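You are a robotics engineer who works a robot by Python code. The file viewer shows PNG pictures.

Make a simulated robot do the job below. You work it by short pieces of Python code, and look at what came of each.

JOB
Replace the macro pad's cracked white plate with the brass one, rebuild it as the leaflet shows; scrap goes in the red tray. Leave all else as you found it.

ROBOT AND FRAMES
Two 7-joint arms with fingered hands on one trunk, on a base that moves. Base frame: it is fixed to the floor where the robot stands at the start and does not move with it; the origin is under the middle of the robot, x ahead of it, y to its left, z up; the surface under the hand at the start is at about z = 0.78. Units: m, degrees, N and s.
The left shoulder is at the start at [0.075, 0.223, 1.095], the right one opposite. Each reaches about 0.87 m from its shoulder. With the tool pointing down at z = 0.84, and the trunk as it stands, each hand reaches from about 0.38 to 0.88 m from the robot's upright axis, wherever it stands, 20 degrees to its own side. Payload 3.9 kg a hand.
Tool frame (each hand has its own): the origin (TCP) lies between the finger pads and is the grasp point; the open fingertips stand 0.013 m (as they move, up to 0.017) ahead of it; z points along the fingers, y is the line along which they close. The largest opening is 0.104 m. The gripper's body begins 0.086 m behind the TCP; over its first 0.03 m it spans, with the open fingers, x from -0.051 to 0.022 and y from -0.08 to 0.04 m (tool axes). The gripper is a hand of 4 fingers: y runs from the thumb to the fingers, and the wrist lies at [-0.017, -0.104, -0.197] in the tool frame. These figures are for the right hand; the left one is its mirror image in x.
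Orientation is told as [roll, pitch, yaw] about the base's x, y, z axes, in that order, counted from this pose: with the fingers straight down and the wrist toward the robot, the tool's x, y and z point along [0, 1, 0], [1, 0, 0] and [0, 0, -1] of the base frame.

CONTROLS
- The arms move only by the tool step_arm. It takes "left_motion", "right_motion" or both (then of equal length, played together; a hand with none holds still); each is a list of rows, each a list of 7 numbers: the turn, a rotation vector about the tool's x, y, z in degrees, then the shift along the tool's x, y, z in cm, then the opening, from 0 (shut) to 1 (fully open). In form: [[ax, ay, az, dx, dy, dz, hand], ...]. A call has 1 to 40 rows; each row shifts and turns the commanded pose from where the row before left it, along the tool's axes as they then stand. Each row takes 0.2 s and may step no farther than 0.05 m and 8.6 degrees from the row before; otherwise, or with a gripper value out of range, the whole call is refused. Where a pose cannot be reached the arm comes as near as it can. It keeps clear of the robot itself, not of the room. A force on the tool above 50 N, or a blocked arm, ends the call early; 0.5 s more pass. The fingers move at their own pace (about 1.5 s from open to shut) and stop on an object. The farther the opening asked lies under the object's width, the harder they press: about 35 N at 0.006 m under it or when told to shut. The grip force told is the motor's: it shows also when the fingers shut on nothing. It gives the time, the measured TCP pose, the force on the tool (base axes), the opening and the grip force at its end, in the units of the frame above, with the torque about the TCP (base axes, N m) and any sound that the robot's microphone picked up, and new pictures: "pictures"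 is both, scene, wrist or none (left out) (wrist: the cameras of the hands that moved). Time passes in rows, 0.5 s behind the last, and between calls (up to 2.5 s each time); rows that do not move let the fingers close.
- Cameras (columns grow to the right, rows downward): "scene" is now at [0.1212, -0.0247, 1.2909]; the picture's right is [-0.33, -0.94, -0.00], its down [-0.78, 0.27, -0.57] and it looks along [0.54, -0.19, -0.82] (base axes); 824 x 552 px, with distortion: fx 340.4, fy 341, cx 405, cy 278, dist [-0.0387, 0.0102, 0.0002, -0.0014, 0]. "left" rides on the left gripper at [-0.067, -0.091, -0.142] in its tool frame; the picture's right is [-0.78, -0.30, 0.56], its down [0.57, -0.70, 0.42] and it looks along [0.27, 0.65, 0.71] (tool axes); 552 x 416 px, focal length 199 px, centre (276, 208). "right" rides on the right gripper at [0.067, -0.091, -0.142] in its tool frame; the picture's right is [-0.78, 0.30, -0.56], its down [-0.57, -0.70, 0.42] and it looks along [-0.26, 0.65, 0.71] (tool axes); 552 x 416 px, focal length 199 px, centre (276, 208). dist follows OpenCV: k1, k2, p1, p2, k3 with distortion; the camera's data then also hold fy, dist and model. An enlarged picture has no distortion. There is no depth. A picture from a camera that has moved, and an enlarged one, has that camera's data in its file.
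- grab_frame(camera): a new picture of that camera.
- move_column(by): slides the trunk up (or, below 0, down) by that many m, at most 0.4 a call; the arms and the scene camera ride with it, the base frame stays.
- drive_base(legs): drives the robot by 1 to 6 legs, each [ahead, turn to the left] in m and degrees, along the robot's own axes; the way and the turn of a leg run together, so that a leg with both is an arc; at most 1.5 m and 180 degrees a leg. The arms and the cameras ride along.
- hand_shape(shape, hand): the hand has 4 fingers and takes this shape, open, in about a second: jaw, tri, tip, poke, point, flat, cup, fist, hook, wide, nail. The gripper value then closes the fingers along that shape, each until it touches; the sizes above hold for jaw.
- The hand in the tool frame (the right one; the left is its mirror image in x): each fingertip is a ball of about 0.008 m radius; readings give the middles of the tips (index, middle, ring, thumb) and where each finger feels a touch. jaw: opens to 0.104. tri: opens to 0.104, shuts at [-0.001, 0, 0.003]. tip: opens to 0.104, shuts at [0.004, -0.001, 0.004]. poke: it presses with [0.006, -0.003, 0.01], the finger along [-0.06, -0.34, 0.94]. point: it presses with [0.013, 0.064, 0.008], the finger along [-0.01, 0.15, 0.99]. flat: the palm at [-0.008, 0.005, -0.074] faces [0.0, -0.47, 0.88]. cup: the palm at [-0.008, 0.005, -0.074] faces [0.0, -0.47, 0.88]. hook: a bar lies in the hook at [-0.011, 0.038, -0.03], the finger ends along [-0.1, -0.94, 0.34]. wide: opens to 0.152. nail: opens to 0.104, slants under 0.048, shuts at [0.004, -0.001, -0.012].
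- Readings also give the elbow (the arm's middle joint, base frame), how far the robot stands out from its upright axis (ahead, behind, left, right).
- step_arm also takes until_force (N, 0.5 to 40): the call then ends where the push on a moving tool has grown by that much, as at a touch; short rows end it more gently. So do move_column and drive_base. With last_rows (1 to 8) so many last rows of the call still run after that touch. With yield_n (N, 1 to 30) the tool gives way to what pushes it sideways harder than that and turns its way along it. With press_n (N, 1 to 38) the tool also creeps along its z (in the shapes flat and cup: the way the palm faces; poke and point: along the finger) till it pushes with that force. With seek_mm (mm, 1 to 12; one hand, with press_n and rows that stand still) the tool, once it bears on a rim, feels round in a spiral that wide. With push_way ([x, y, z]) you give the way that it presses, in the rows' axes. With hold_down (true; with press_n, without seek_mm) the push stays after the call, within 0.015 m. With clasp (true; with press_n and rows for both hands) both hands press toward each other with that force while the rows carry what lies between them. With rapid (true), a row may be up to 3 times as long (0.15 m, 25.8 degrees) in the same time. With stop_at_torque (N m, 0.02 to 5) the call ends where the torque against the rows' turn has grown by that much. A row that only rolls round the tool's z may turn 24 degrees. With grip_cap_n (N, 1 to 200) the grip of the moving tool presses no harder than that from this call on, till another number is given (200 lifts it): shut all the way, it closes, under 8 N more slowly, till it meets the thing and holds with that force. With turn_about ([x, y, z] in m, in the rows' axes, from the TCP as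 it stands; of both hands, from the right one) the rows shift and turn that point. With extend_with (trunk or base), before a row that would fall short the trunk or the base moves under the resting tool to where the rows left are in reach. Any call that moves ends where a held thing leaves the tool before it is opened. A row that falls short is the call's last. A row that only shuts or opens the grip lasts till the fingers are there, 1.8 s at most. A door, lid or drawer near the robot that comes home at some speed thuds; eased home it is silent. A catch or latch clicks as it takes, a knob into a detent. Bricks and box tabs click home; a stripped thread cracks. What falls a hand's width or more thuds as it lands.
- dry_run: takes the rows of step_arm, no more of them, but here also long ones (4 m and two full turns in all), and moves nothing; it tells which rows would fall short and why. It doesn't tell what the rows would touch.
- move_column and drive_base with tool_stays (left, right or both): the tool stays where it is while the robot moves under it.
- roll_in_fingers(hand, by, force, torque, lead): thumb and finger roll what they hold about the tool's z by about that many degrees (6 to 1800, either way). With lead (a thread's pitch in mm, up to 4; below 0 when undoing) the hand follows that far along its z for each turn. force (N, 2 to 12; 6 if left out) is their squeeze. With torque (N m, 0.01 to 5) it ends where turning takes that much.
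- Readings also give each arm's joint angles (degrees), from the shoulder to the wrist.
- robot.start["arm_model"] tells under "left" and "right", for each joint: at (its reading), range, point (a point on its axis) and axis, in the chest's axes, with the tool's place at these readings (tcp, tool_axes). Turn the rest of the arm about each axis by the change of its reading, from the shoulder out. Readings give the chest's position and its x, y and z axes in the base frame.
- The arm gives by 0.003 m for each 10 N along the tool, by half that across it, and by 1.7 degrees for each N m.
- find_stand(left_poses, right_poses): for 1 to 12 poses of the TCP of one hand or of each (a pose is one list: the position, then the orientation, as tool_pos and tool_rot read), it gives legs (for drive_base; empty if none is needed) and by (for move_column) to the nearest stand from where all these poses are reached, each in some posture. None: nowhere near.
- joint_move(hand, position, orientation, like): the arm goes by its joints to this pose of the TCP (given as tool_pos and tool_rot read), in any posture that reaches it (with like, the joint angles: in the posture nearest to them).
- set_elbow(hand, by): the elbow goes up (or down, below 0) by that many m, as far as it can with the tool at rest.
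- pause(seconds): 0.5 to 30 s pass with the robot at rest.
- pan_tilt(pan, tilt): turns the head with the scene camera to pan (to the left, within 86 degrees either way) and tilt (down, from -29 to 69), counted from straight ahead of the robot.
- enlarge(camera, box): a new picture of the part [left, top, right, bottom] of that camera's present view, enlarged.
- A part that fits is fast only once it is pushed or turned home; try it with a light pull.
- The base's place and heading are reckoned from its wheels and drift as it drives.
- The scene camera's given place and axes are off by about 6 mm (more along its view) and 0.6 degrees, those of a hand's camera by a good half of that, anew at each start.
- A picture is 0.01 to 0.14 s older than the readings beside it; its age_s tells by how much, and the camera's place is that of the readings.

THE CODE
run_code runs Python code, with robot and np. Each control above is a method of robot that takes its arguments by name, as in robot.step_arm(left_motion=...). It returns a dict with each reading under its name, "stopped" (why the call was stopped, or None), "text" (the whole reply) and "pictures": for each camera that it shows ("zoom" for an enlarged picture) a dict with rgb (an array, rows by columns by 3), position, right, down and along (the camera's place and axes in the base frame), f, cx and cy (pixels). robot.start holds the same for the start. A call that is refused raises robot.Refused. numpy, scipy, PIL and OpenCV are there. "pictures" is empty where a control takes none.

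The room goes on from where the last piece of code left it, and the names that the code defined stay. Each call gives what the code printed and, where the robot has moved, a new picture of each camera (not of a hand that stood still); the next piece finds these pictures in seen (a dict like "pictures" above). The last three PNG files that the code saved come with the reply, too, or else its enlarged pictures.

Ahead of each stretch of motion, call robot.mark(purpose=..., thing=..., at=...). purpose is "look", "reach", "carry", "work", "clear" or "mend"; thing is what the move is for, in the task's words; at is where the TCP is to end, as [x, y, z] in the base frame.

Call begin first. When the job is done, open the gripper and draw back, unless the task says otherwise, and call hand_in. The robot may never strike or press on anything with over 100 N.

Request:
begin()

```text
The code runs in /workdir/runs/start0.
clock: 0.0
left_tool_pos: [0.468, 0.1539, 0.9133]
left_tool_rot: [0.0, 0.0, 0.0]
left_wrist_force: [0.0, 0.7, -0.3]
left_torque: [-0.01, 0.0, 0.0]
left_gripper_width: 0.1039
left_grasp_force: 0.0
left_shape: jaw
left_fingertips: [[-0.0122, 0.0587, 0.0037], [0.0109, 0.0604, 0.0044], [0.035, 0.0602, 0.0], [-0.0005, -0.0599, 0.0021]]
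left_joint angles: [15.4, 3.8, -18.8, 136.6, -6.4, -115.0, 20.2]
left_elbow: [0.1752, 0.226, 0.8231]
right_tool_pos: [0.4906, -0.356, 1.0207]
right_tool_rot: [0.0, 0.0, 0.1]
right_wrist_force: [0.5, 0.0, -0.5]
right_torque: [0.0, -0.01, -0.02]
right_gripper_width: 0.1037
right_grasp_force: 0.0
right_shape: jaw
right_fingertips: [[0.0118, 0.0586, 0.0033], [-0.0108, 0.0596, 0.004], [-0.0341, 0.0591, 0.0], [0.0003, -0.0609, 0.001]]
right_joint angles: [6.7, 74.4, 18.1, 131.2, 70.3, -89.6, 36.5]
right_elbow: [0.1162, -0.5016, 1.0298]
trunk travel left (down, up): [-0.547, 0.393]
robot x, y, heading: [-0.0001, 0.0018, -0.0]
stands out: [0.569, 0.235, 0.295, 0.579]
chest position: [-0.0003, 0.0004, 1.094]
chest axes: [[1.0, 0.0001, -0.0002], [-0.0001, 1.0, 0.0001], [0.0002, -0.0001, 1.0]]
head pan, tilt: [-19.1, 55.4]
at 0 s; pictures: scene, right, left
```

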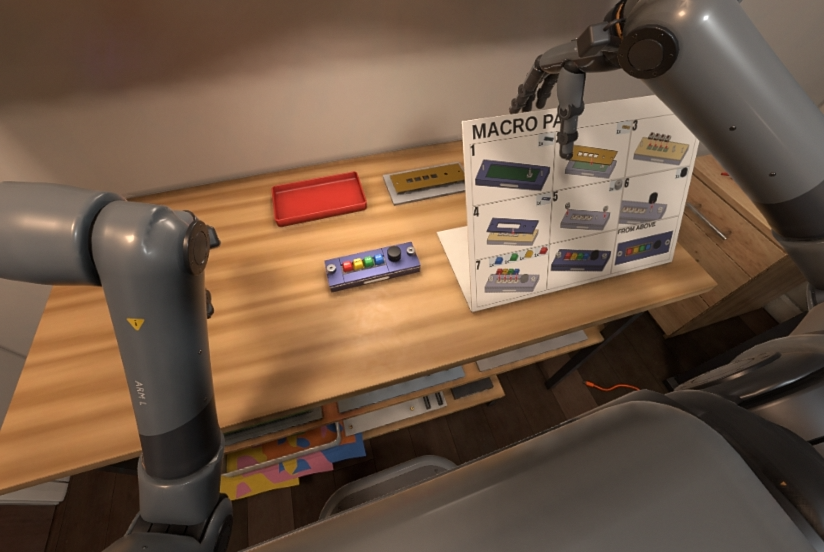

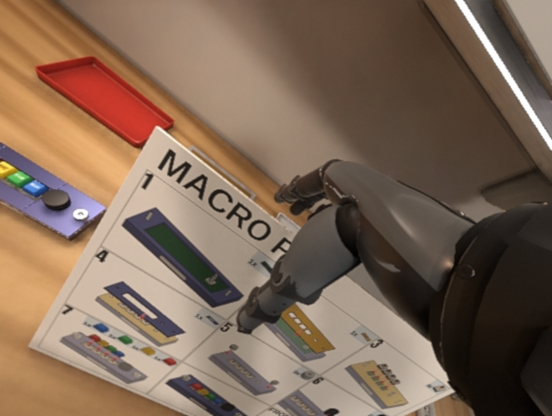

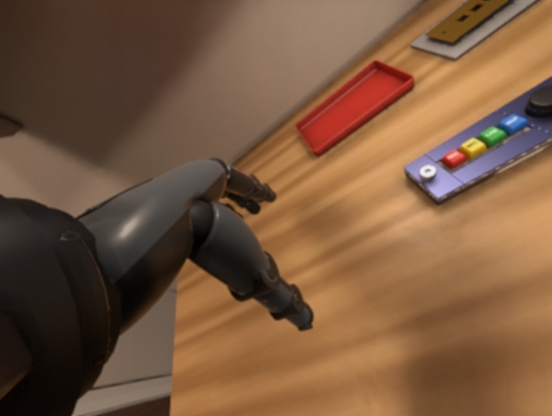

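```python
from PIL import Image
import cv2
print(robot.start.keys())
def zoom(cam, box, name):
    r = robot.enlarge(camera=cam, box=box)
    p = r['pictures']['zoom']
    Image.fromarray(p['rgb']).save(name)
    return p
z1=zoom('scene',[455,90,705,315],'z1.png')
z2=zoom('scene',[310,220,440,310],'z2.png')
z3=zoom('scene',[370,140,490,220],'z3.png')
print({k:v for k,v in z2.items() if k!='rgb'}, z2['rgb'].shape)
print({k:v for k,v in robot.start['pictures']['scene'].items() if k!='rgb'})
```

```text
dict_keys(['stopped', 'text', 'clock', 'left_tool_pos', 'left_tool_rot', 'left_wrist_force', 'left_torque', 'left_gripper_width', 'left_grasp_force', 'left_shape', 'left_fingertips', 'left_joint angles', 'left_elbow', 'right_tool_pos', 'right_tool_rot', 'right_wrist_force', 'right_torque', 'right_gripper_width', 'right_grasp_force', 'right_shape', 'right_fingertips', 'right_joint angles', 'right_elbow', 'trunk travel left (down, up)', 'robot x, y, heading', 'stands out', 'chest position', 'chest axes', 'head pan, tilt', 'pictures', 'arm_model'])
{'position': array([ 0.1212, -0.0247,  1.2909]), 'right': array([-3.271e-01, -9.450e-01, -1.000e-04]), 'down': array([-0.7779,  0.2693, -0.5677]), 'along': array([ 0.5365, -0.1856, -0.8232]), 'f': 2074.9, 'cx': 595.4, 'cy': 354.3, 'age_s': 0.07} (549, 824, 3)
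{'position': array([ 0.1212, -0.0247,  1.2909]), 'right': array([-3.271e-01, -9.450e-01, -1.000e-04]), 'down': array([-0.7779,  0.2693, -0.5677]), 'along': array([ 0.5365, -0.1856, -0.8232]), 'f': 340.4, 'cx': 405.0, 'cy': 278.0, 'fy': 341.0, 'dist': array([-0.0387,  0.0102,  0.0002, -0.0014,  0.    ]), 'model': 'radial', 'age_s': 0.07}
at 0 s; pictures: z1.png, z2.png, z3.png
```

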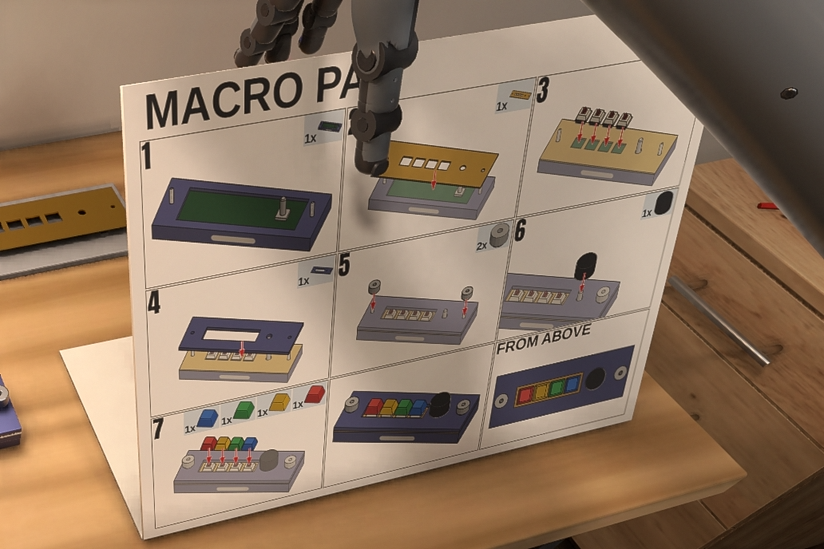

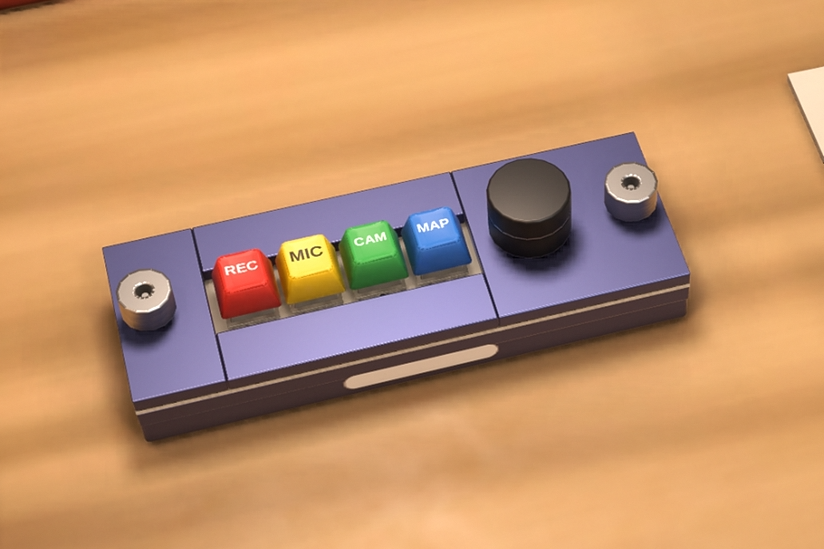

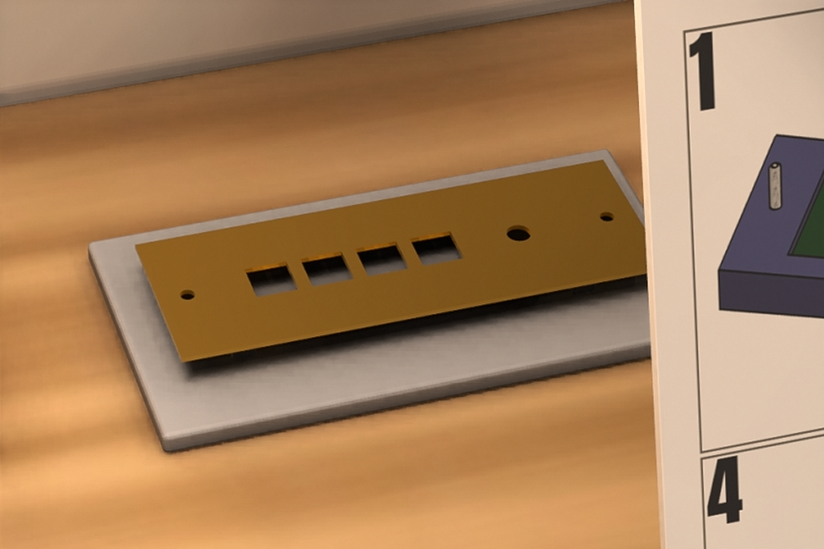

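```python
z1=zoom('scene',[468,125,568,195],'z1.png')
z2=zoom('scene',[550,115,650,185],'z2.png')
z3=zoom('scene',[612,110,712,180],'z3.png')
```

```text
at 0 s; pictures: z1.png, z2.png, z3.png
```

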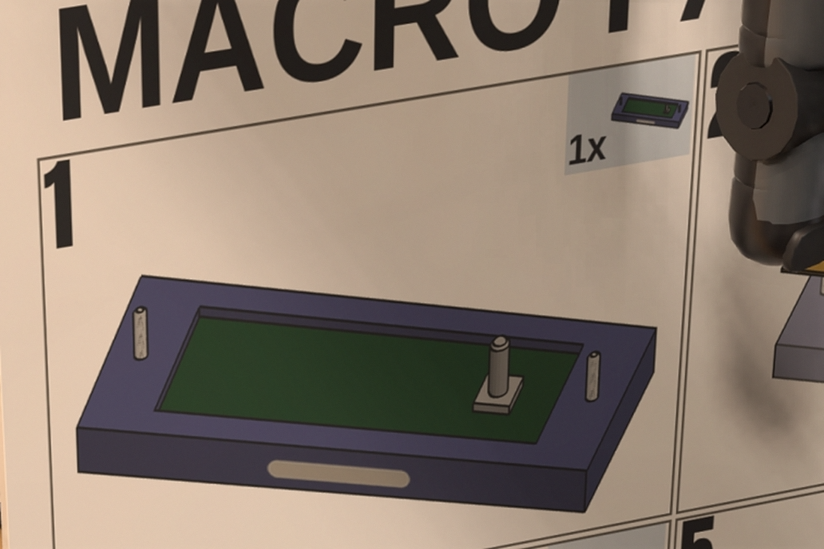

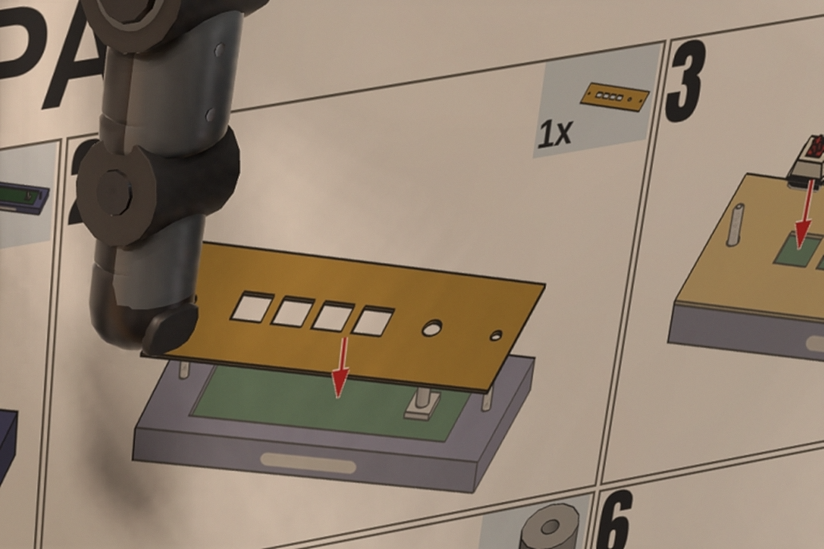

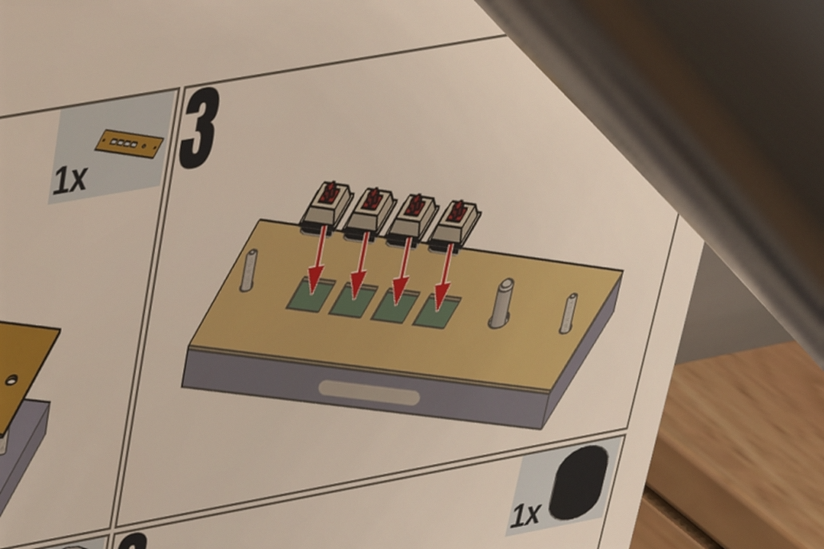

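```python
z1=zoom('scene',[468,185,568,255],'z1.png')
z2=zoom('scene',[545,172,645,242],'z2.png')
z3=zoom('scene',[600,160,700,230],'z3.png')
```

```text
at 0 s; pictures: z1.png, z2.png, z3.png
```

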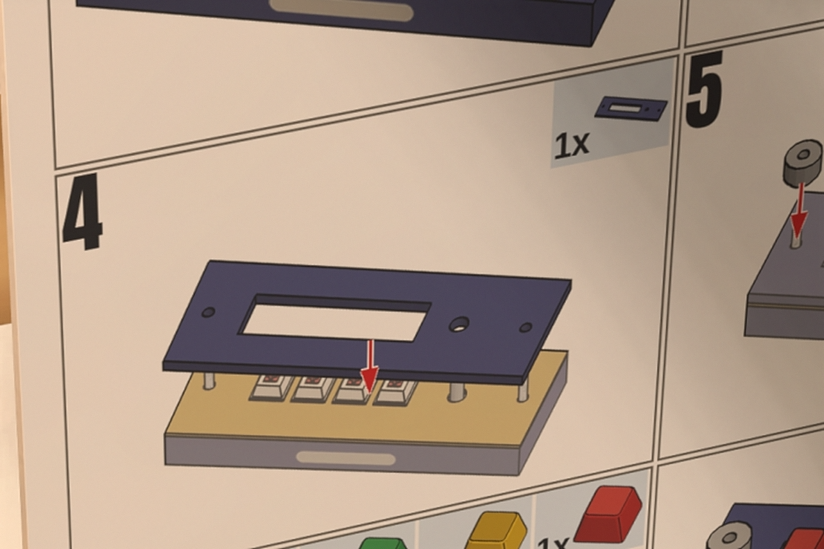

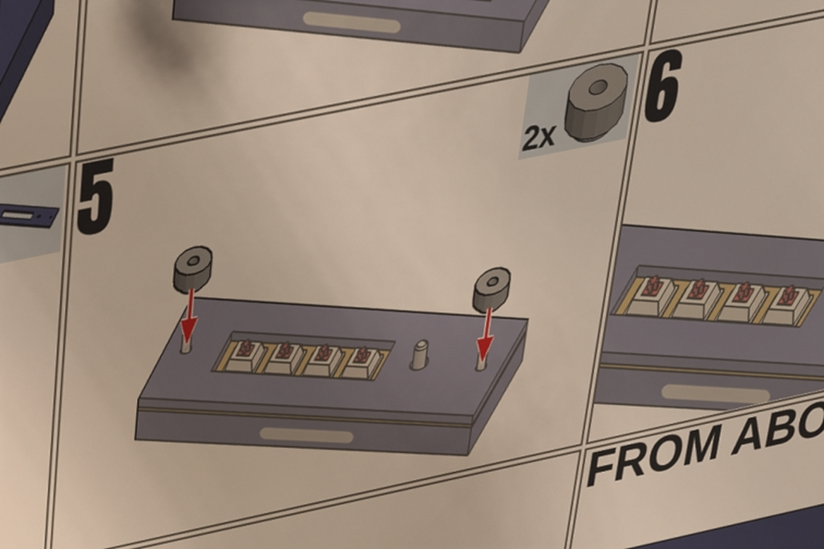

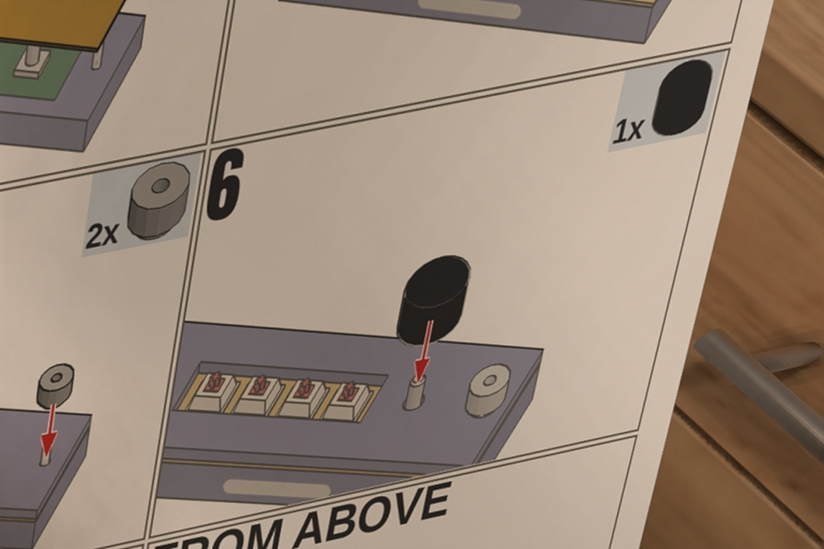

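```python
z1=zoom('scene',[468,240,568,310],'z1.png')
z2=zoom('scene',[535,228,635,298],'z2.png')
z3=zoom('scene',[595,215,695,285],'z3.png')
```

```text
at 0 s; pictures: z1.png, z2.png, z3.png
```

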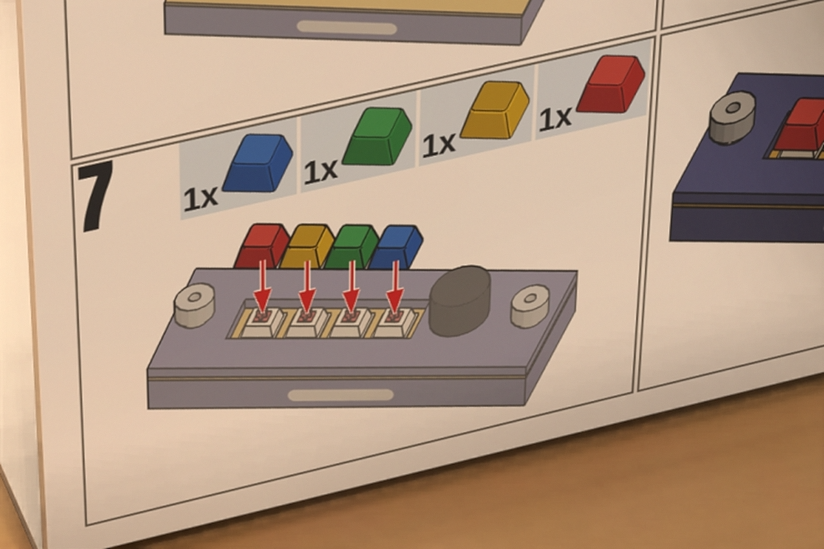

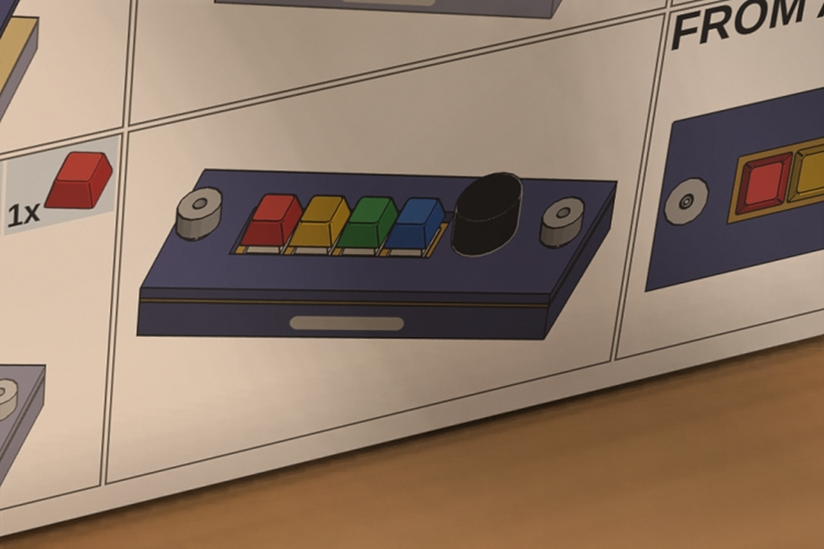

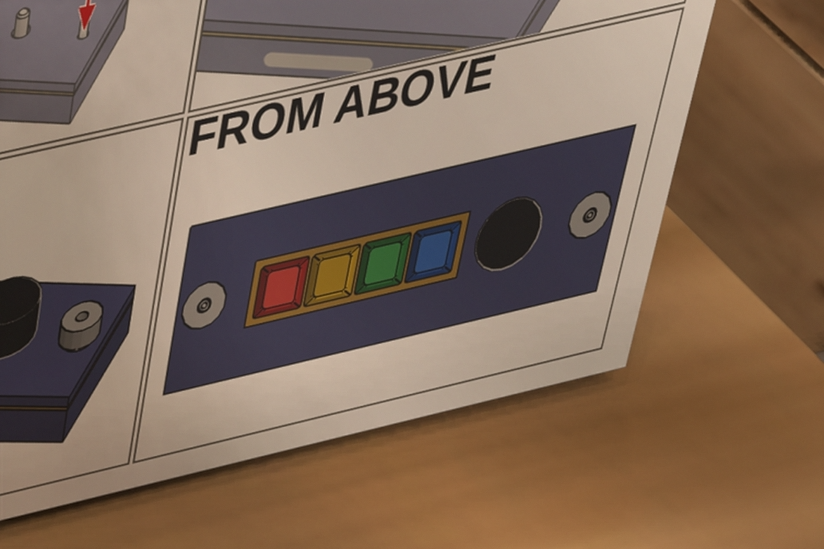

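```python
import json
from scipy.spatial.transform import Rotation as Rot
np.set_printoptions(precision=4, suppress=True, linewidth=160)
def ray(p,u,v):
    if 'dist' in p and p.get('dist') is not None:
        K=np.array([[p['f'],0,p['cx']],[0,p.get('fy',p['f']),p['cy']],[0,0,1]])
        xy=cv2.undistortPoints(np.array([[[u,v]]],float),K,np.array(p['dist'])).ravel()
    else:
        xy=np.array([(u-p['cx'])/p['f'],(v-p['cy'])/p['f']])
    d=np.array(p['right'])*xy[0]+np.array(p['down'])*xy[1]+np.array(p['along'])
    return np.array(p['position']),d/np.linalg.norm(d)
def onz(p,u,v,z):
    o,d=ray(p,u,v); return o+d*(z-o[2])/d[2]
def proj(p,X):
    X=np.atleast_2d(X)-np.array(p['position'])
    c=np.stack([X@np.array(p['right']),X@np.array(p['down']),X@np.array(p['along'])],1)
    if 'dist' in p and p.get('dist') is not None:
        K=np.array([[p['f'],0,p['cx']],[0,p.get('fy',p['f']),p['cy']],[0,0,1]])
        return cv2.projectPoints(c,np.zeros(3),np.zeros(3),K,np.array(p['dist']))[0].reshape(-1,2)
    return np.stack([p['f']*c[:,0]/c[:,2]+p['cx'],p['f']*c[:,1]/c[:,2]+p['cy']],1)
S0=robot.start['pictures']['scene']
for n,(u,v) in dict(trayA=(272,187),trayB=(356,171),trayC=(367,208),trayD=(277,226),matA=(383,175),matD=(394,205),leafFL=(472,311),leafFR=(674,263),leafBL=(436,232),tabFR=(716,286),tabFL=(0,488),tabBL=(130,196),tabB=(460,141)).items():
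    print(n,onz(S0,u,v,0.78))
zp=zoom('scene',[315,228,430,305],'z1.png')
zr=zoom('right',[0,110,140,260],'z2.png')
zl=zoom('left',[395,60,552,215],'z3.png')
print(json.dumps(robot.start['arm_model'],default=lambda a:np.round(a,4).tolist()))
print(robot.start['text'])
```

```text
trayA [0.7873 0.0619 0.78  ]
trayB [ 0.7785 -0.131   0.78  ]
trayC [ 0.6514 -0.1226  0.78  ]
trayD [0.6621 0.0656 0.78  ]
matA [ 0.7438 -0.1864  0.78  ]
matD [ 0.6412 -0.1797  0.78  ]
leafFL [ 0.3518 -0.226   0.78  ]
leafFR [ 0.3176 -0.6417  0.78  ]
leafBL [ 0.5399 -0.2356  0.78  ]
tabFR [ 0.2492 -0.6776  0.78  ]
tabFL [0.3123 0.4696 0.78  ]
tabBL [0.8665 0.3691 0.78  ]
tabB [ 0.8084 -0.4111  0.78  ]
{"left": {"at": [15.44, 3.81, -18.8, 136.63, -6.36, -115.04, 20.16], "range": [[-66.0, 170.0], [-23.0, 147.0], [-147.0, 147.0], [2.0, 144.0], [-164.0, 164.0], [-115.0, 115.0], [-172.0, 172.0]], "point": [[0.0698, 0.1537, 0.0001], [0.0752, 0.223, 0.0008], [0.0977, 0.2278, -0.0829], [0.1768, 0.2274, -0.2716], [0.2477, 0.1859, -0.1939], [0.363, 0.1714, 0.0159], [0.3961, 0.1714, -0.0281]], "axis": [[0.0001, -0.9554, -0.2954], [0.9638, -0.0787, 0.2546], [-0.2593, -0.0559, 0.9642], [-0.3689, -0.9169, -0.1524], [-0.4244, 0.312, -0.85], [-0.2751, -0.9388, -0.2073], [-0.6019, 0.0001, 0.7986]], "slides": [false, false, false, false, false, false, false], "tcp": [0.4675, 0.1546, -0.1807], "tool_axes": [[0.0, 1.0, -0.0001], [1.0, 0.0, 0.0001], [0.0001, -0.0001, -1.0]]}, "right": {"at": [6.68, 74.45, 18.1, 131.15, 70.26, -89.55, 36.5], "range": [[-66.0, 170.0], [-23.0, 147.0], [-147.0, 147.0], [2.0, 144.0], [-164.0, 164.0], [-115.0, 115.0], [-172.0, 172.0]], "point": [[0.0698, -0.1534, 0.0001], [0.0722, -0.2229, 0.0003], [0.0776, -0.3063, -0.0227], [0.1176, -0.5027, -0.0642], [0.2074, -0.4604, -0.0101], [0.3865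, -0.372, 0.1227], [0.4196, -0.372, 0.0788]], "axis": [[-0.0001, -0.9553, 0.2957], [-0.9932, -0.0344, -0.1114], [0.063, -0.9623, -0.2644], [-0.4018, -0.267, 0.8759], [0.6464, 0.5949, 0.4778], [0.4748, -0.8038, 0.3583], [0.6023, -0.0001, -0.7983]], "slides": [false, false, false, false, false, false, false], "tcp": [0.491, -0.3552, -0.0738], "tool_axes": [[0.0, 1.0, -0.0001], [1.0, 0.0, 0.0006], [0.0006, -0.0001, -1.0]]}}
clock: 0.0
left_tool_pos: [0.468, 0.1539, 0.9133]
left_tool_rot: [0.0, 0.0, 0.0]
left_wrist_force: [0.0, 0.7, -0.3]
left_torque: [-0.01, 0.0, 0.0]
left_gripper_width: 0.1039
left_grasp_force: 0.0
left_shape: jaw
left_fingertips: [[-0.0122, 0.0587, 0.0037], [0.0109, 0.0604, 0.0044], [0.035, 0.0602, 0.0], [-0.0005, -0.0599, 0.0021]]
left_joint angles: [15.4, 3.8, -18.8, 136.6, -6.4, -115.0, 20.2]
left_elbow: [0.1752, 0.226, 0.8231]
right_tool_pos: [0.4906, -0.356, 1.0207]
right_tool_rot: [0.0, 0.0, 0.1]
right_wrist_force: [0.5, 0.0, -0.5]
right_torque: [0.0, -0.01, -0.02]
right_gripper_width: 0.1037
right_grasp_force: 0.0
right_shape: jaw
right_fingertips: [[0.0118, 0.0586, 0.0033], [-0.0108, 0.0596, 0.004], [-0.0341, 0.0591, 0.0], [0.0003, -0.0609, 0.001]]
right_joint angles: [6.7, 74.4, 18.1, 131.2, 70.3, -89.6, 36.5]
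right_elbow: [0.1162, -0.5016, 1.0298]
trunk travel left (down, up): [-0.547, 0.393]
robot x, y, heading: [-0.0001, 0.0018, -0.0]
stands out: [0.569, 0.235, 0.295, 0.579]
chest position: [-0.0003, 0.0004, 1.094]
chest axes: [[1.0, 0.0001, -0.0002], [-0.0001, 1.0, 0.0001], [0.0002, -0.0001, 1.0]]
head pan, tilt: [-19.1, 55.4]
at 0 s; pictures: z1.png, z2.png, z3.png
```

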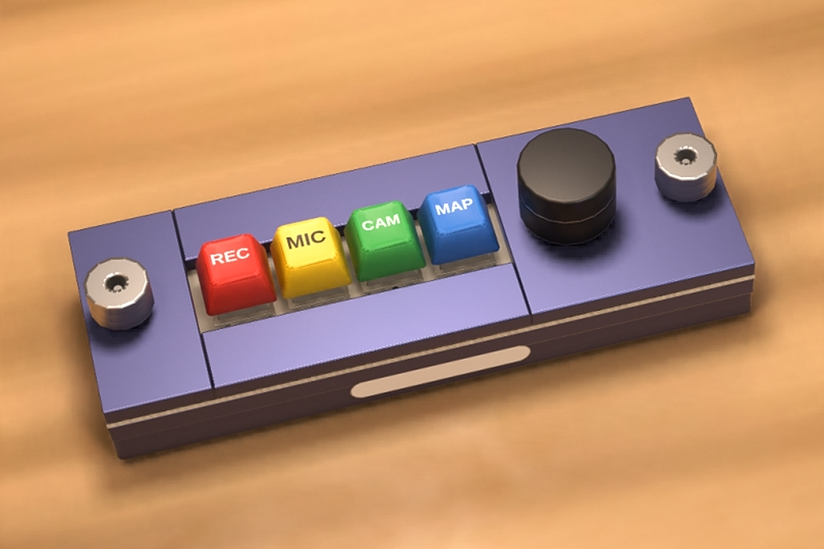

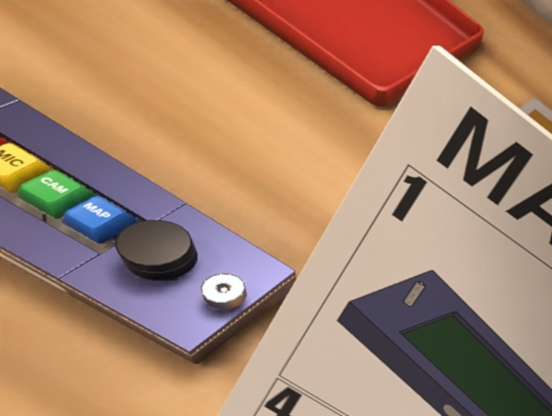

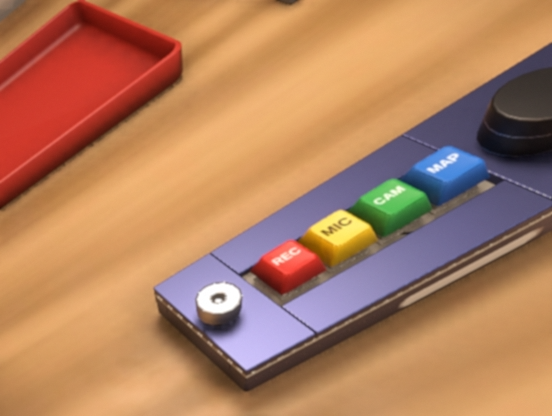

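```python
def tri(obs):
    A=np.zeros((3,3));b=np.zeros(3);rs=[]
    for p,u,v in obs:
        o,d=ray(p,u,v);M=np.eye(3)-np.outer(d,d);A+=M;b+=M@o;rs.append((o,M))
    X=np.linalg.solve(A,b)
    return X,[round(float(np.linalg.norm(M@(X-o)))*1000,2) for o,M in rs]
print('BL',tri([(zp,68,232),(zl,155,290)]))
print('FL',tri([(zp,104,413),(zl,247,373)]))
print('FLb',tri([(zp,120,459),(zl,246,390)]))
print('nutL',tri([(zp,117,286),(zl,218,299)]))
print('BR',tri([(zp,689,97),(zr,295,272)]))
print('FR',tri([(zp,754,264),(zr,194,351)]))
print('FRb',tri([(zp,750,312),(zr,197,362)]))
print('nutR',tri([(zp,685,156),(zr,223,288)]))
print('MAP',tri([(zp,454,207),(zr,97,210),(zl,443,163)]))
print('CAM',tri([(zp,381,222),(zr,54,186),(zl,389,196)]))
print('MIC',tri([(zp,306,239),(zl,337,226)]))
print('REC',tri([(zp,230,256),(zl,287,256)]))
for z in (0.795,0.80):
    P=[onz(zp,*q,z) for q in [(68,232),(689,97),(754,264),(104,413)]]
    print(z,np.array(P),[np.linalg.norm(P[i]-P[(i+1)%4]) for i in range(4)])
a=zoom('scene',[318,245,378,295],'z1.png')
b=zoom('scene',[368,235,428,285],'z2.png')
c=zoom('scene',[260,160,400,240],'z3.png')
```

```text
BL (array([ 0.5422, -0.0094,  0.7827]), [1.89, 1.89])
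FL (array([ 0.4814, -0.0065,  0.7831]), [1.21, 1.21])
FLb (array([ 0.4823, -0.0072,  0.7614]), [2.1, 2.1])
nutL (array([ 0.5119, -0.0185,  0.7946]), [2.57, 2.57])
BR (array([ 0.5182, -0.1716,  0.8029]), [3.86, 3.86])
FR (array([ 0.4632, -0.1691,  0.7994]), [4.02, 4.02])
FRb (array([ 0.4624, -0.168 ,  0.7805]), [4.53, 4.53])
nutR (array([ 0.4904, -0.1603,  0.8148]), [3.89, 3.89])
MAP (array([ 0.4974, -0.0992,  0.813 ]), [6.14, 2.8, 4.65])
CAM (array([ 0.498 , -0.0806,  0.813 ]), [5.64, 2.57, 4.56])
MIC (array([ 0.5078, -0.0673,  0.7993]), [3.08, 3.08])
REC (array([ 0.5095, -0.0477,  0.798 ]), [2.8, 2.8])
0.795 [[ 0.5298 -0.0091  0.795 ]
 [ 0.5204 -0.1755  0.795 ]
 [ 0.4624 -0.1724  0.795 ]
 [ 0.4718 -0.0063  0.795 ]] [np.float64(0.16671594647978732), np.float64(0.05810829582081375), np.float64(0.16636709880734368), np.float64(0.05805517428165168)]
0.8 [[ 0.5257 -0.0093  0.8   ]
 [ 0.5164 -0.174   0.8   ]
 [ 0.4589 -0.1709  0.8   ]
 [ 0.4682 -0.0065  0.8   ]] [np.float64(0.16503500328075743), np.float64(0.05752240858729071), np.float64(0.16468967292705186), np.float64(0.05746982265550074)]
at 0 s; pictures: z1.png, z2.png, z3.png
```

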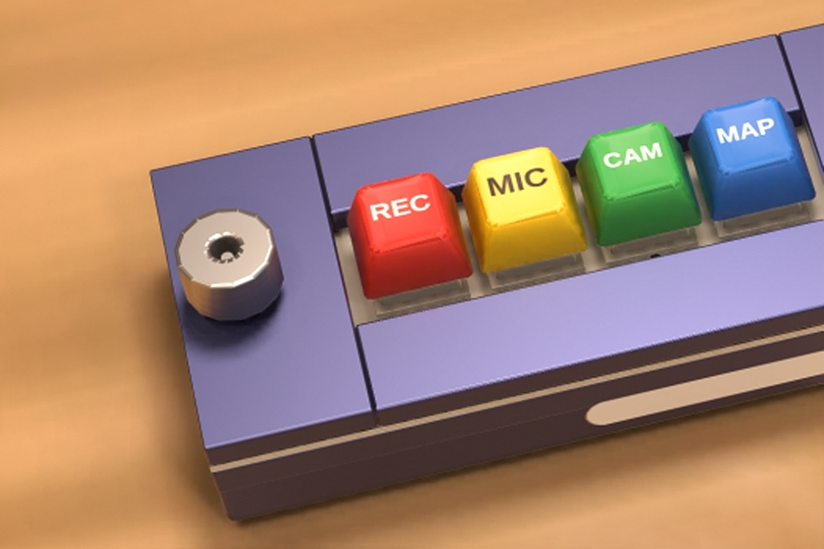

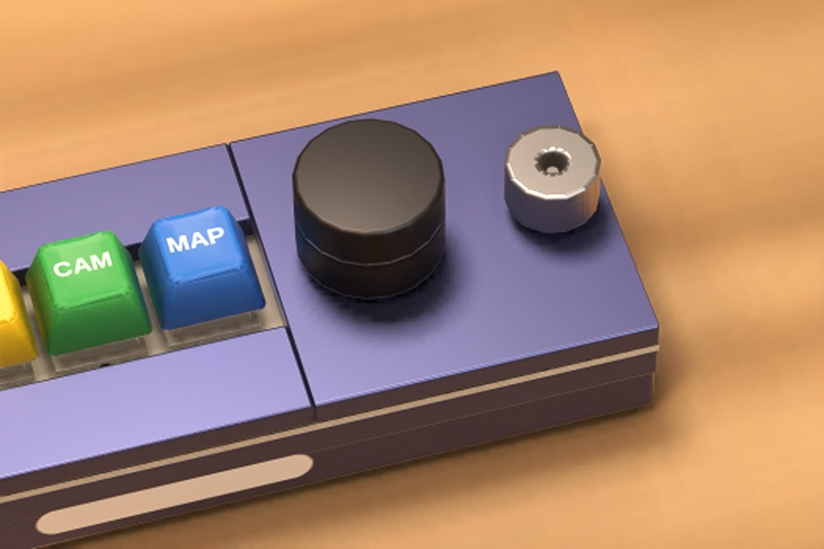

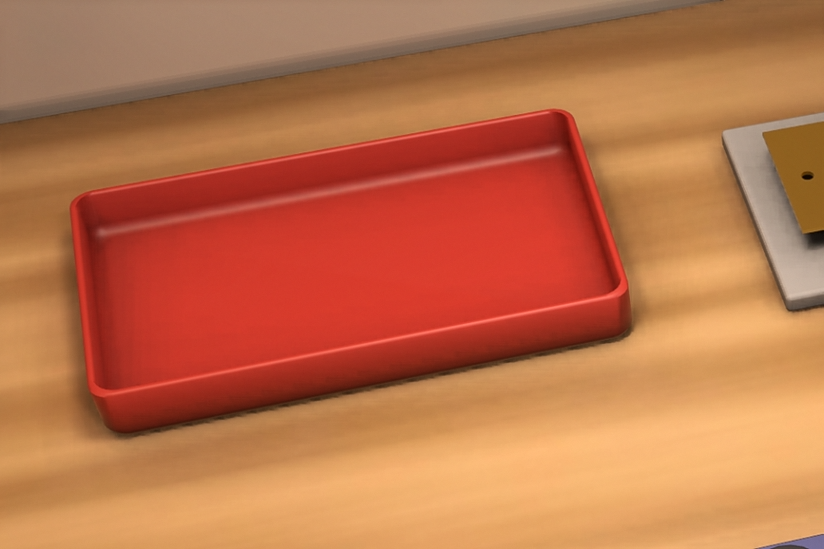

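```python
R0=robot.start['pictures']['right'];L0=robot.start['pictures']['left']
print('leaf TL',tri([(S0,463,120.5),(R0,157,127)]))
print('leaf BL',tri([(S0,472,311),(R0,28,347)]))
print({k:v for k,v in R0.items() if k!='rgb'})
print({k:v for k,v in L0.items() if k!='rgb'})
a=zoom('right',[150,110,330,250],'z1.png')
b=zoom('left',[395,0,552,110],'z2.png')
c=zoom('left',[200,150,340,340],'z3.png')
```

```text
leaf TL (array([ 0.498 , -0.2339,  1.046 ]), [4.2, 4.2])
leaf BL (array([ 0.3527, -0.2235,  0.782 ]), [2.44, 2.44])
{'position': array([ 0.4016, -0.2893,  1.1634]), 'right': array([ 0.2966, -0.7755,  0.5573]), 'down': array([-0.7008, -0.5732, -0.4247]), 'along': array([ 0.6489, -0.2645, -0.7135]), 'f': 198.8, 'cx': 276.0, 'cy': 208.0, 'age_s': 0.076}
{'position': array([0.378 , 0.0863, 1.0564]), 'right': array([-0.2955, -0.7758, -0.5575]), 'down': array([-0.7013,  0.5724, -0.4248]), 'along': array([ 0.6487,  0.2655, -0.7132]), 'f': 198.8, 'cx': 276.0, 'cy': 208.0, 'age_s': 0.087}
at 0 s; pictures: z1.png, z2.png, z3.png
```

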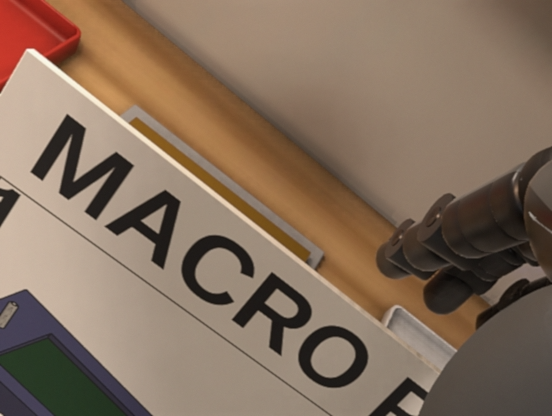

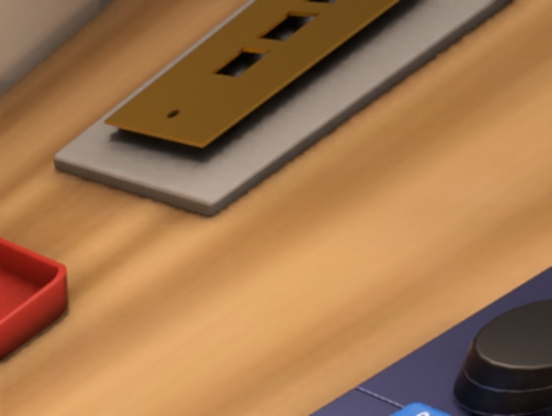

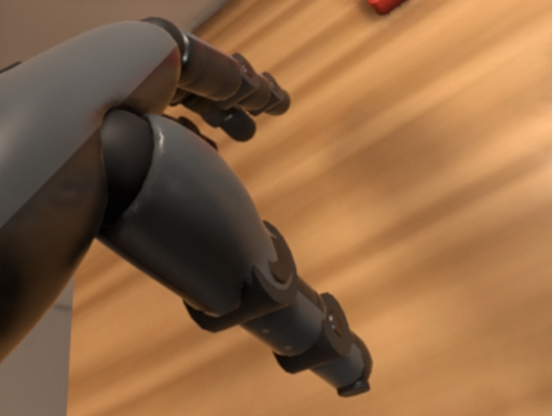

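```python
zb=zoom('scene',[370,140,490,220],'z1.png')
for z in (0.785,0.79,0.795):
    print(z,[onz(zb,*q,z)[:2] for q in [(135,245),(604,160),(183,361),(187,295),(607,216),(518,233)]])
for z in (0.15,0.25,0.35):
    print('base front',z,onz(S0,390,459,z),onz(S0,325,510,z),onz(S0,452,462,z))
a=zoom('scene',[180,330,620,552],'z2.png')
for pose in ([0.70,-0.275,0.80,0,0,-3],):
    print(robot.find_stand(left_poses=[pose,[0.49,-0.09,0.80,0,0,-3],[0.71,-0.03,0.80,0,0,-3]],right_poses=[[0.49,-0.16,0.81,0,0,-3],[0.49,-0.04,0.81,0,0,-3]])['text'])
    print(robot.find_stand(right_poses=[pose])['text'])
```

```text
0.785 [array([ 0.7319, -0.1986]), array([ 0.7217, -0.3665]), array([ 0.672 , -0.1958]), array([ 0.7021, -0.2071]), array([ 0.6937, -0.3551]), array([ 0.6954, -0.3229])]
0.79 [array([ 0.7258, -0.1969]), array([ 0.7158, -0.3632]), array([ 0.6666, -0.1941]), array([ 0.6963, -0.2053]), array([ 0.6881, -0.3518]), array([ 0.6897, -0.32  ])]
0.795 [array([ 0.7198, -0.1951]), array([ 0.7099, -0.3598]), array([ 0.6611, -0.1925]), array([ 0.6906, -0.2035]), array([ 0.6824, -0.3485]), array([ 0.6841, -0.317 ])]
base front 0.15 [ 0.2567 -0.0242  0.15  ] [0.1927 0.1873 0.15  ] [ 0.1878 -0.1969  0.15  ]
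base front 0.25 [ 0.2448 -0.0243  0.25  ] [0.1864 0.1687 0.25  ] [ 0.1819 -0.1818  0.25  ]
base front 0.35 [ 0.2329 -0.0243  0.35  ] [0.1802 0.1501 0.35  ] [ 0.1761 -0.1667  0.35  ]
legs: [[0.0, -90.0], [0.225, 0.0], [0.0, 90.0]]
by: -0.2
legs: [[0.075, 0.0]]
by: 0.0
at 0 s; pictures: scene, z1.png, z2.png
```

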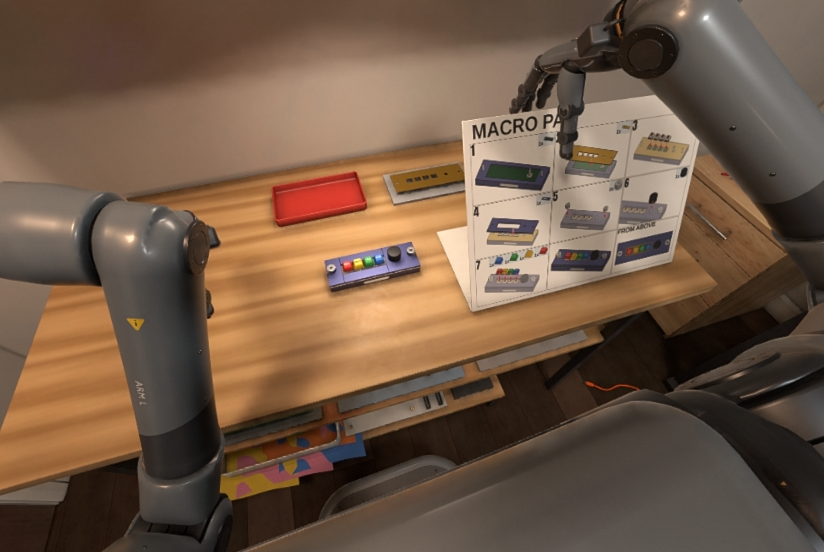

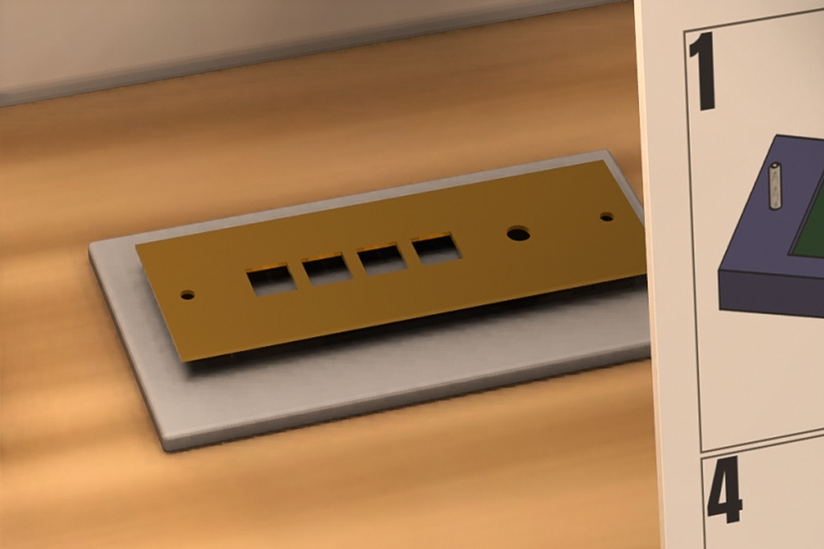

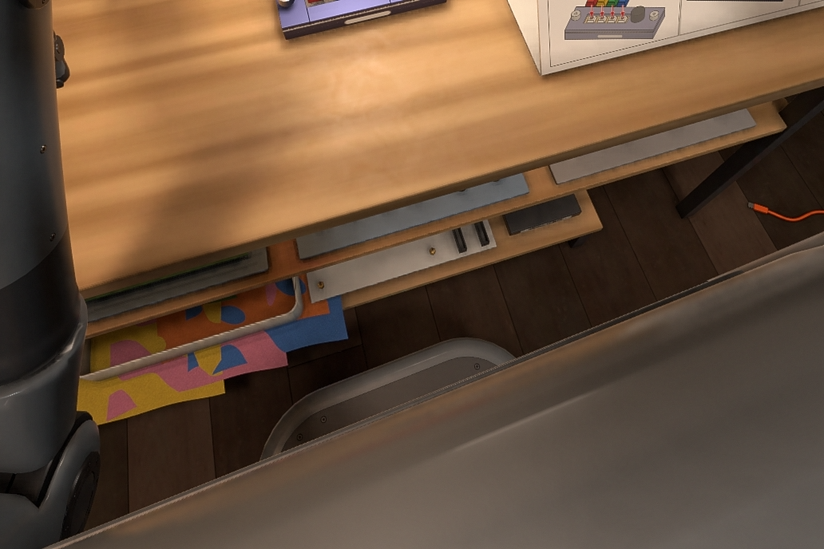

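```python
from scipy.optimize import least_squares
AM=robot.start['arm_model']
B0=np.array([[0,1,0],[1,0,0],[0,0,-1.]]).T
def Rof(rpy): return Rot.from_euler('xyz',rpy,degrees=True).as_matrix()@B0
def rpyof(R): return Rot.from_matrix(R@B0.T).as_euler('xyz',degrees=True)
def fk(h,q,chest=(0,0,1.094),head=0.):
    m=AM[h];R=np.eye(3);t=np.zeros(3);pts=[]
    for i in range(7):
        p=np.array(m['point'][i]);a=np.array(m['axis'][i]);a=a/np.linalg.norm(a)
        pts.append(R@p+t)
        Ri=Rot.from_rotvec(a*np.radians(q[i]-m['at'][i])).as_matrix()
        t=R@(p-Ri@p)+t;R=R@Ri
    C=Rot.from_euler('z',head,degrees=True).as_matrix()
    return C@(R@np.array(m['tcp'])+t)+chest, C@R@np.array(m['tool_axes']).T, np.array(pts)@C.T+chest
def ik(h,pos,R,q0,chest=(0,0,1.094),head=0.,w=1e-4):
    rg=np.array(AM[h]['range']);q0=np.clip(q0,rg[:,0]+.1,rg[:,1]-.1)
    def f(q):
        p,Rr,_=fk(h,q,chest,head)
        return np.r_[(p-pos)*10,Rot.from_matrix(Rr@R.T).as_rotvec(),w*(q-q0)]
    s=least_squares(f,q0,bounds=(rg[:,0],rg[:,1]))
    return s.x,np.linalg.norm(s.fun[:6])
LA=np.array([0.352,-0.225,0.78]);LB=np.array([0.498,-0.234,1.046]);LW=np.array([-0.034,-0.416,0])
def leafd(P):
    P=np.atleast_2d(P);e1=LB-LA;e2=LW
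    s=np.clip((P-LA)@e1/(e1@e1),0,1);t=np.clip((P-LA)@e2/(e2@e2),0,1)
    return np.linalg.norm(P-LA-s[:,None]*e1-t[:,None]*e2,axis=1).min()
def seg(a,b,n=30): return a+np.linspace(0,1,n)[:,None]*(b-a)
for head,ah in [(0,0),(-15,0),(-25,0),(-25,0.04),(-35,0)]:
  for by in (-0.1,0,0.1):
    for roll in (0,-15,-25):
        ch=np.array([ah*np.cos(np.radians(head)),ah*np.sin(np.radians(head)),1.094+by])
        R=Rot.from_euler('z',-3,degrees=True).as_matrix()@Rof([roll,0,0])
        q,e=ik('left',np.array([0.692,-0.275,0.795]),R,np.array([60,10,-20,50,0,-60,20.]),ch,head)
        p,_,pts=fk('left',q,ch,head)
        if e<0.003: print(head,ah,by,roll,'q',q.round(0),'elbow',pts[3].round(3),'wrist',pts[5].round(3),'clear',round(leafd(seg(pts[3],pts[5])),3))
```

```text
0 0 -0.1 -25 q [ 85. -22. -23.  19.  18. -50.  58.] elbow [0.308 0.031 0.964] wrist [ 0.593 -0.171  0.966] clear 0.124
-15 0 -0.1 0 q [ 78. -12. -22.  31.   0. -76.  55.] elbow [ 0.346 -0.009  0.941] wrist [ 0.589 -0.253  0.992] clear 0.071
-15 0 -0.1 -15 q [ 64. -11. -16.  51.  -2. -74.  55.] elbow [0.344 0.021 0.882] wrist [ 0.591 -0.203  0.981] clear 0.108
-15 0 -0.1 -25 q [ 57. -11. -12.  59.  -1. -70.  55.] elbow [0.335 0.033 0.854] wrist [ 0.593 -0.171  0.966] clear 0.132
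-15 0 0 0 q [ 77. -14. -41.  16.  14. -60.  63.] elbow [ 0.333 -0.019  1.032] wrist [ 0.588 -0.253  0.992] clear 0.059
-15 0 0 -15 q [ 58. -12. -19.  43.  -5. -61.  59.] elbow [0.331 0.026 0.956] wrist [ 0.591 -0.203  0.981] clear 0.103
-15 0 0 -25 q [ 51. -12. -15.  51.  -4. -57.  57.] elbow [0.319 0.04  0.93 ] wrist [ 0.593 -0.171  0.966] clear 0.128
-15 0 0.1 -15 q [ 65. -13. -40.  15.  10. -39.  70.] elbow [0.329 0.004 1.082] wrist [ 0.591 -0.202  0.981] clear 0.092
-15 0 0.1 -25 q [ 53. -12. -18.  30.  -4. -38.  63.] elbow [0.321 0.032 1.038] wrist [ 0.593 -0.171  0.966] clear 0.122
-25 0 -0.1 0 q [ 62.  -3. -16.  54.  -8. -87.  52.] elbow [ 0.369 -0.01   0.877] wrist [ 0.589 -0.253  0.992] clear 0.082
-25 0 -0.1 -15 q [ 53.  -4. -10.  67.  -7. -81.  53.] elbow [0.356 0.01  0.839] wrist [ 0.591 -0.203  0.981] clear 0.111
-25 0 -0.1 -25 q [ 48.  -5.  -6.  74.  -4. -77.  53.] elbow [0.343 0.018 0.818] wrist [ 0.593 -0.171  0.966] clear 0.133
-25 0 0 0 q [ 55.  -4. -20.  48. -10. -76.  57.] elbow [ 0.355 -0.001  0.947] wrist [ 0.589 -0.253  0.992] clear 0.074
-25 0 0 -15 q [ 46.  -4. -13.  61.  -9. -69.  56.] elbow [0.338 0.023 0.909] wrist [ 0.591 -0.203  0.981] clear 0.106
-25 0 0 -25 q [ 41.  -5.  -9.  67.  -6. -64.  54.] elbow [0.322 0.033 0.891] wrist [ 0.593 -0.171  0.966] clear 0.129
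-25 0 0.1 0 q [ 56.  -6. -26.  29.  -9. -60.  65.] elbow [ 0.348 -0.01   1.049] wrist [ 0.589 -0.253  0.992] clear 0.062
-25 0 0.1 -15 q [ 44.  -4. -17.  47. -11. -54.  62.] elbow [0.331 0.026 1.002] wrist [ 0.591 -0.203  0.981] clear 0.1
-25 0 0.1 -25 q [ 39.  -5. -10.  53.  -9. -48.  58.] elbow [0.316 0.036 0.984] wrist [ 0.593 -0.171  0.966] clear 0.125
-25 0.04 -0.1 0 q [ 54.  -5. -16.  68. -13. -94.  50.] elbow [ 0.387 -0.015  0.84 ] wrist [ 0.589 -0.253  0.992] clear 0.088
-25 0.04 -0.1 -15 q [ 46.  -6. -11.  79. -11. -87.  51.] elbow [0.368 0.    0.809] wrist [ 0.591 -0.203  0.981] clear 0.114
-25 0.04 -0.1 -25 q [ 41.  -7.  -8.  85.  -8. -81.  51.] elbow [0.352 0.008 0.792] wrist [ 0.593 -0.171  0.966] clear 0.134
-25 0.04 0 0 q [ 46.  -5. -20.  63. -15. -82.  55.] elbow [0.368 0.001 0.908] wrist [ 0.589 -0.253  0.992] clear 0.08
-25 0.04 0 -15 q [ 37.  -6. -14.  74. -13. -74.  54.] elbow [0.345 0.02  0.879] wrist [ 0.591 -0.203  0.981] clear 0.109
-25 0.04 0 -25 q [ 32.  -7. -10.  79. -10. -68.  53.] elbow [0.327 0.027 0.865] wrist [ 0.593 -0.171  0.966] clear 0.131
-25 0.04 0.1 0 q [ 43.  -5. -24.  50. -16. -69.  62.] elbow [0.359 0.006 0.997] wrist [ 0.589 -0.253  0.992] clear 0.071
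-25 0.04 0.1 -15 q [ 34.  -6. -17.  62. -15. -60.  60.] elbow [0.334 0.029 0.967] wrist [ 0.591 -0.203  0.981] clear 0.103
-25 0.04 0.1 -25 q [ 29.  -7. -11.  67. -12. -53.  56.] elbow [0.315 0.036 0.955] wrist [ 0.593 -0.171  0.966] clear 0.126
-35 0 -0.1 0 q [ 52.   4.  -9.  70. -13. -93.  48.] elbow [ 0.38  -0.023  0.837] wrist [ 0.589 -0.253  0.992] clear 0.087
-35 0 -0.1 -15 q [ 45.   2.  -2.  80. -10. -87.  49.] elbow [ 0.362 -0.009  0.807] wrist [ 0.591 -0.203  0.981] clear 0.112
-35 0 -0.1 -25 q [ 40.  -0.   2.  86.  -7. -82.  50.] elbow [ 0.346 -0.002  0.791] wrist [ 0.593 -0.171  0.966] clear 0.133
-35 0 0 0 q [ 44.   3. -12.  65. -14. -82.  53.] elbow [ 0.362 -0.005  0.905] wrist [ 0.589 -0.253  0.992] clear 0.078
-35 0 0 -15 q [ 37.   1.  -5.  75. -11. -74.  53.] elbow [0.339 0.012 0.878] wrist [ 0.591 -0.203  0.981] clear 0.107
-35 0 0 -25 q [ 32.  -1.  -1.  80.  -8. -68.  51.] elbow [0.322 0.019 0.864] wrist [ 0.593 -0.171  0.966] clear 0.129
-35 0 0.1 0 q [ 41.   3. -17.  52. -15. -69.  61.] elbow [0.353 0.001 0.994] wrist [ 0.589 -0.253  0.992] clear 0.069
-35 0 0.1 -15 q [ 33.   1.  -8.  63. -13. -60.  58.] elbow [0.329 0.023 0.966] wrist [ 0.591 -0.203  0.981] clear 0.102
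-35 0 0.1 -25 q [ 29.  -1.  -2.  68.  -9. -53.  55.] elbow [0.31  0.029 0.953] wrist [ 0.593 -0.171  0.966] clear 0.125
at 0 s; pictures: none, as the robot has not moved
```

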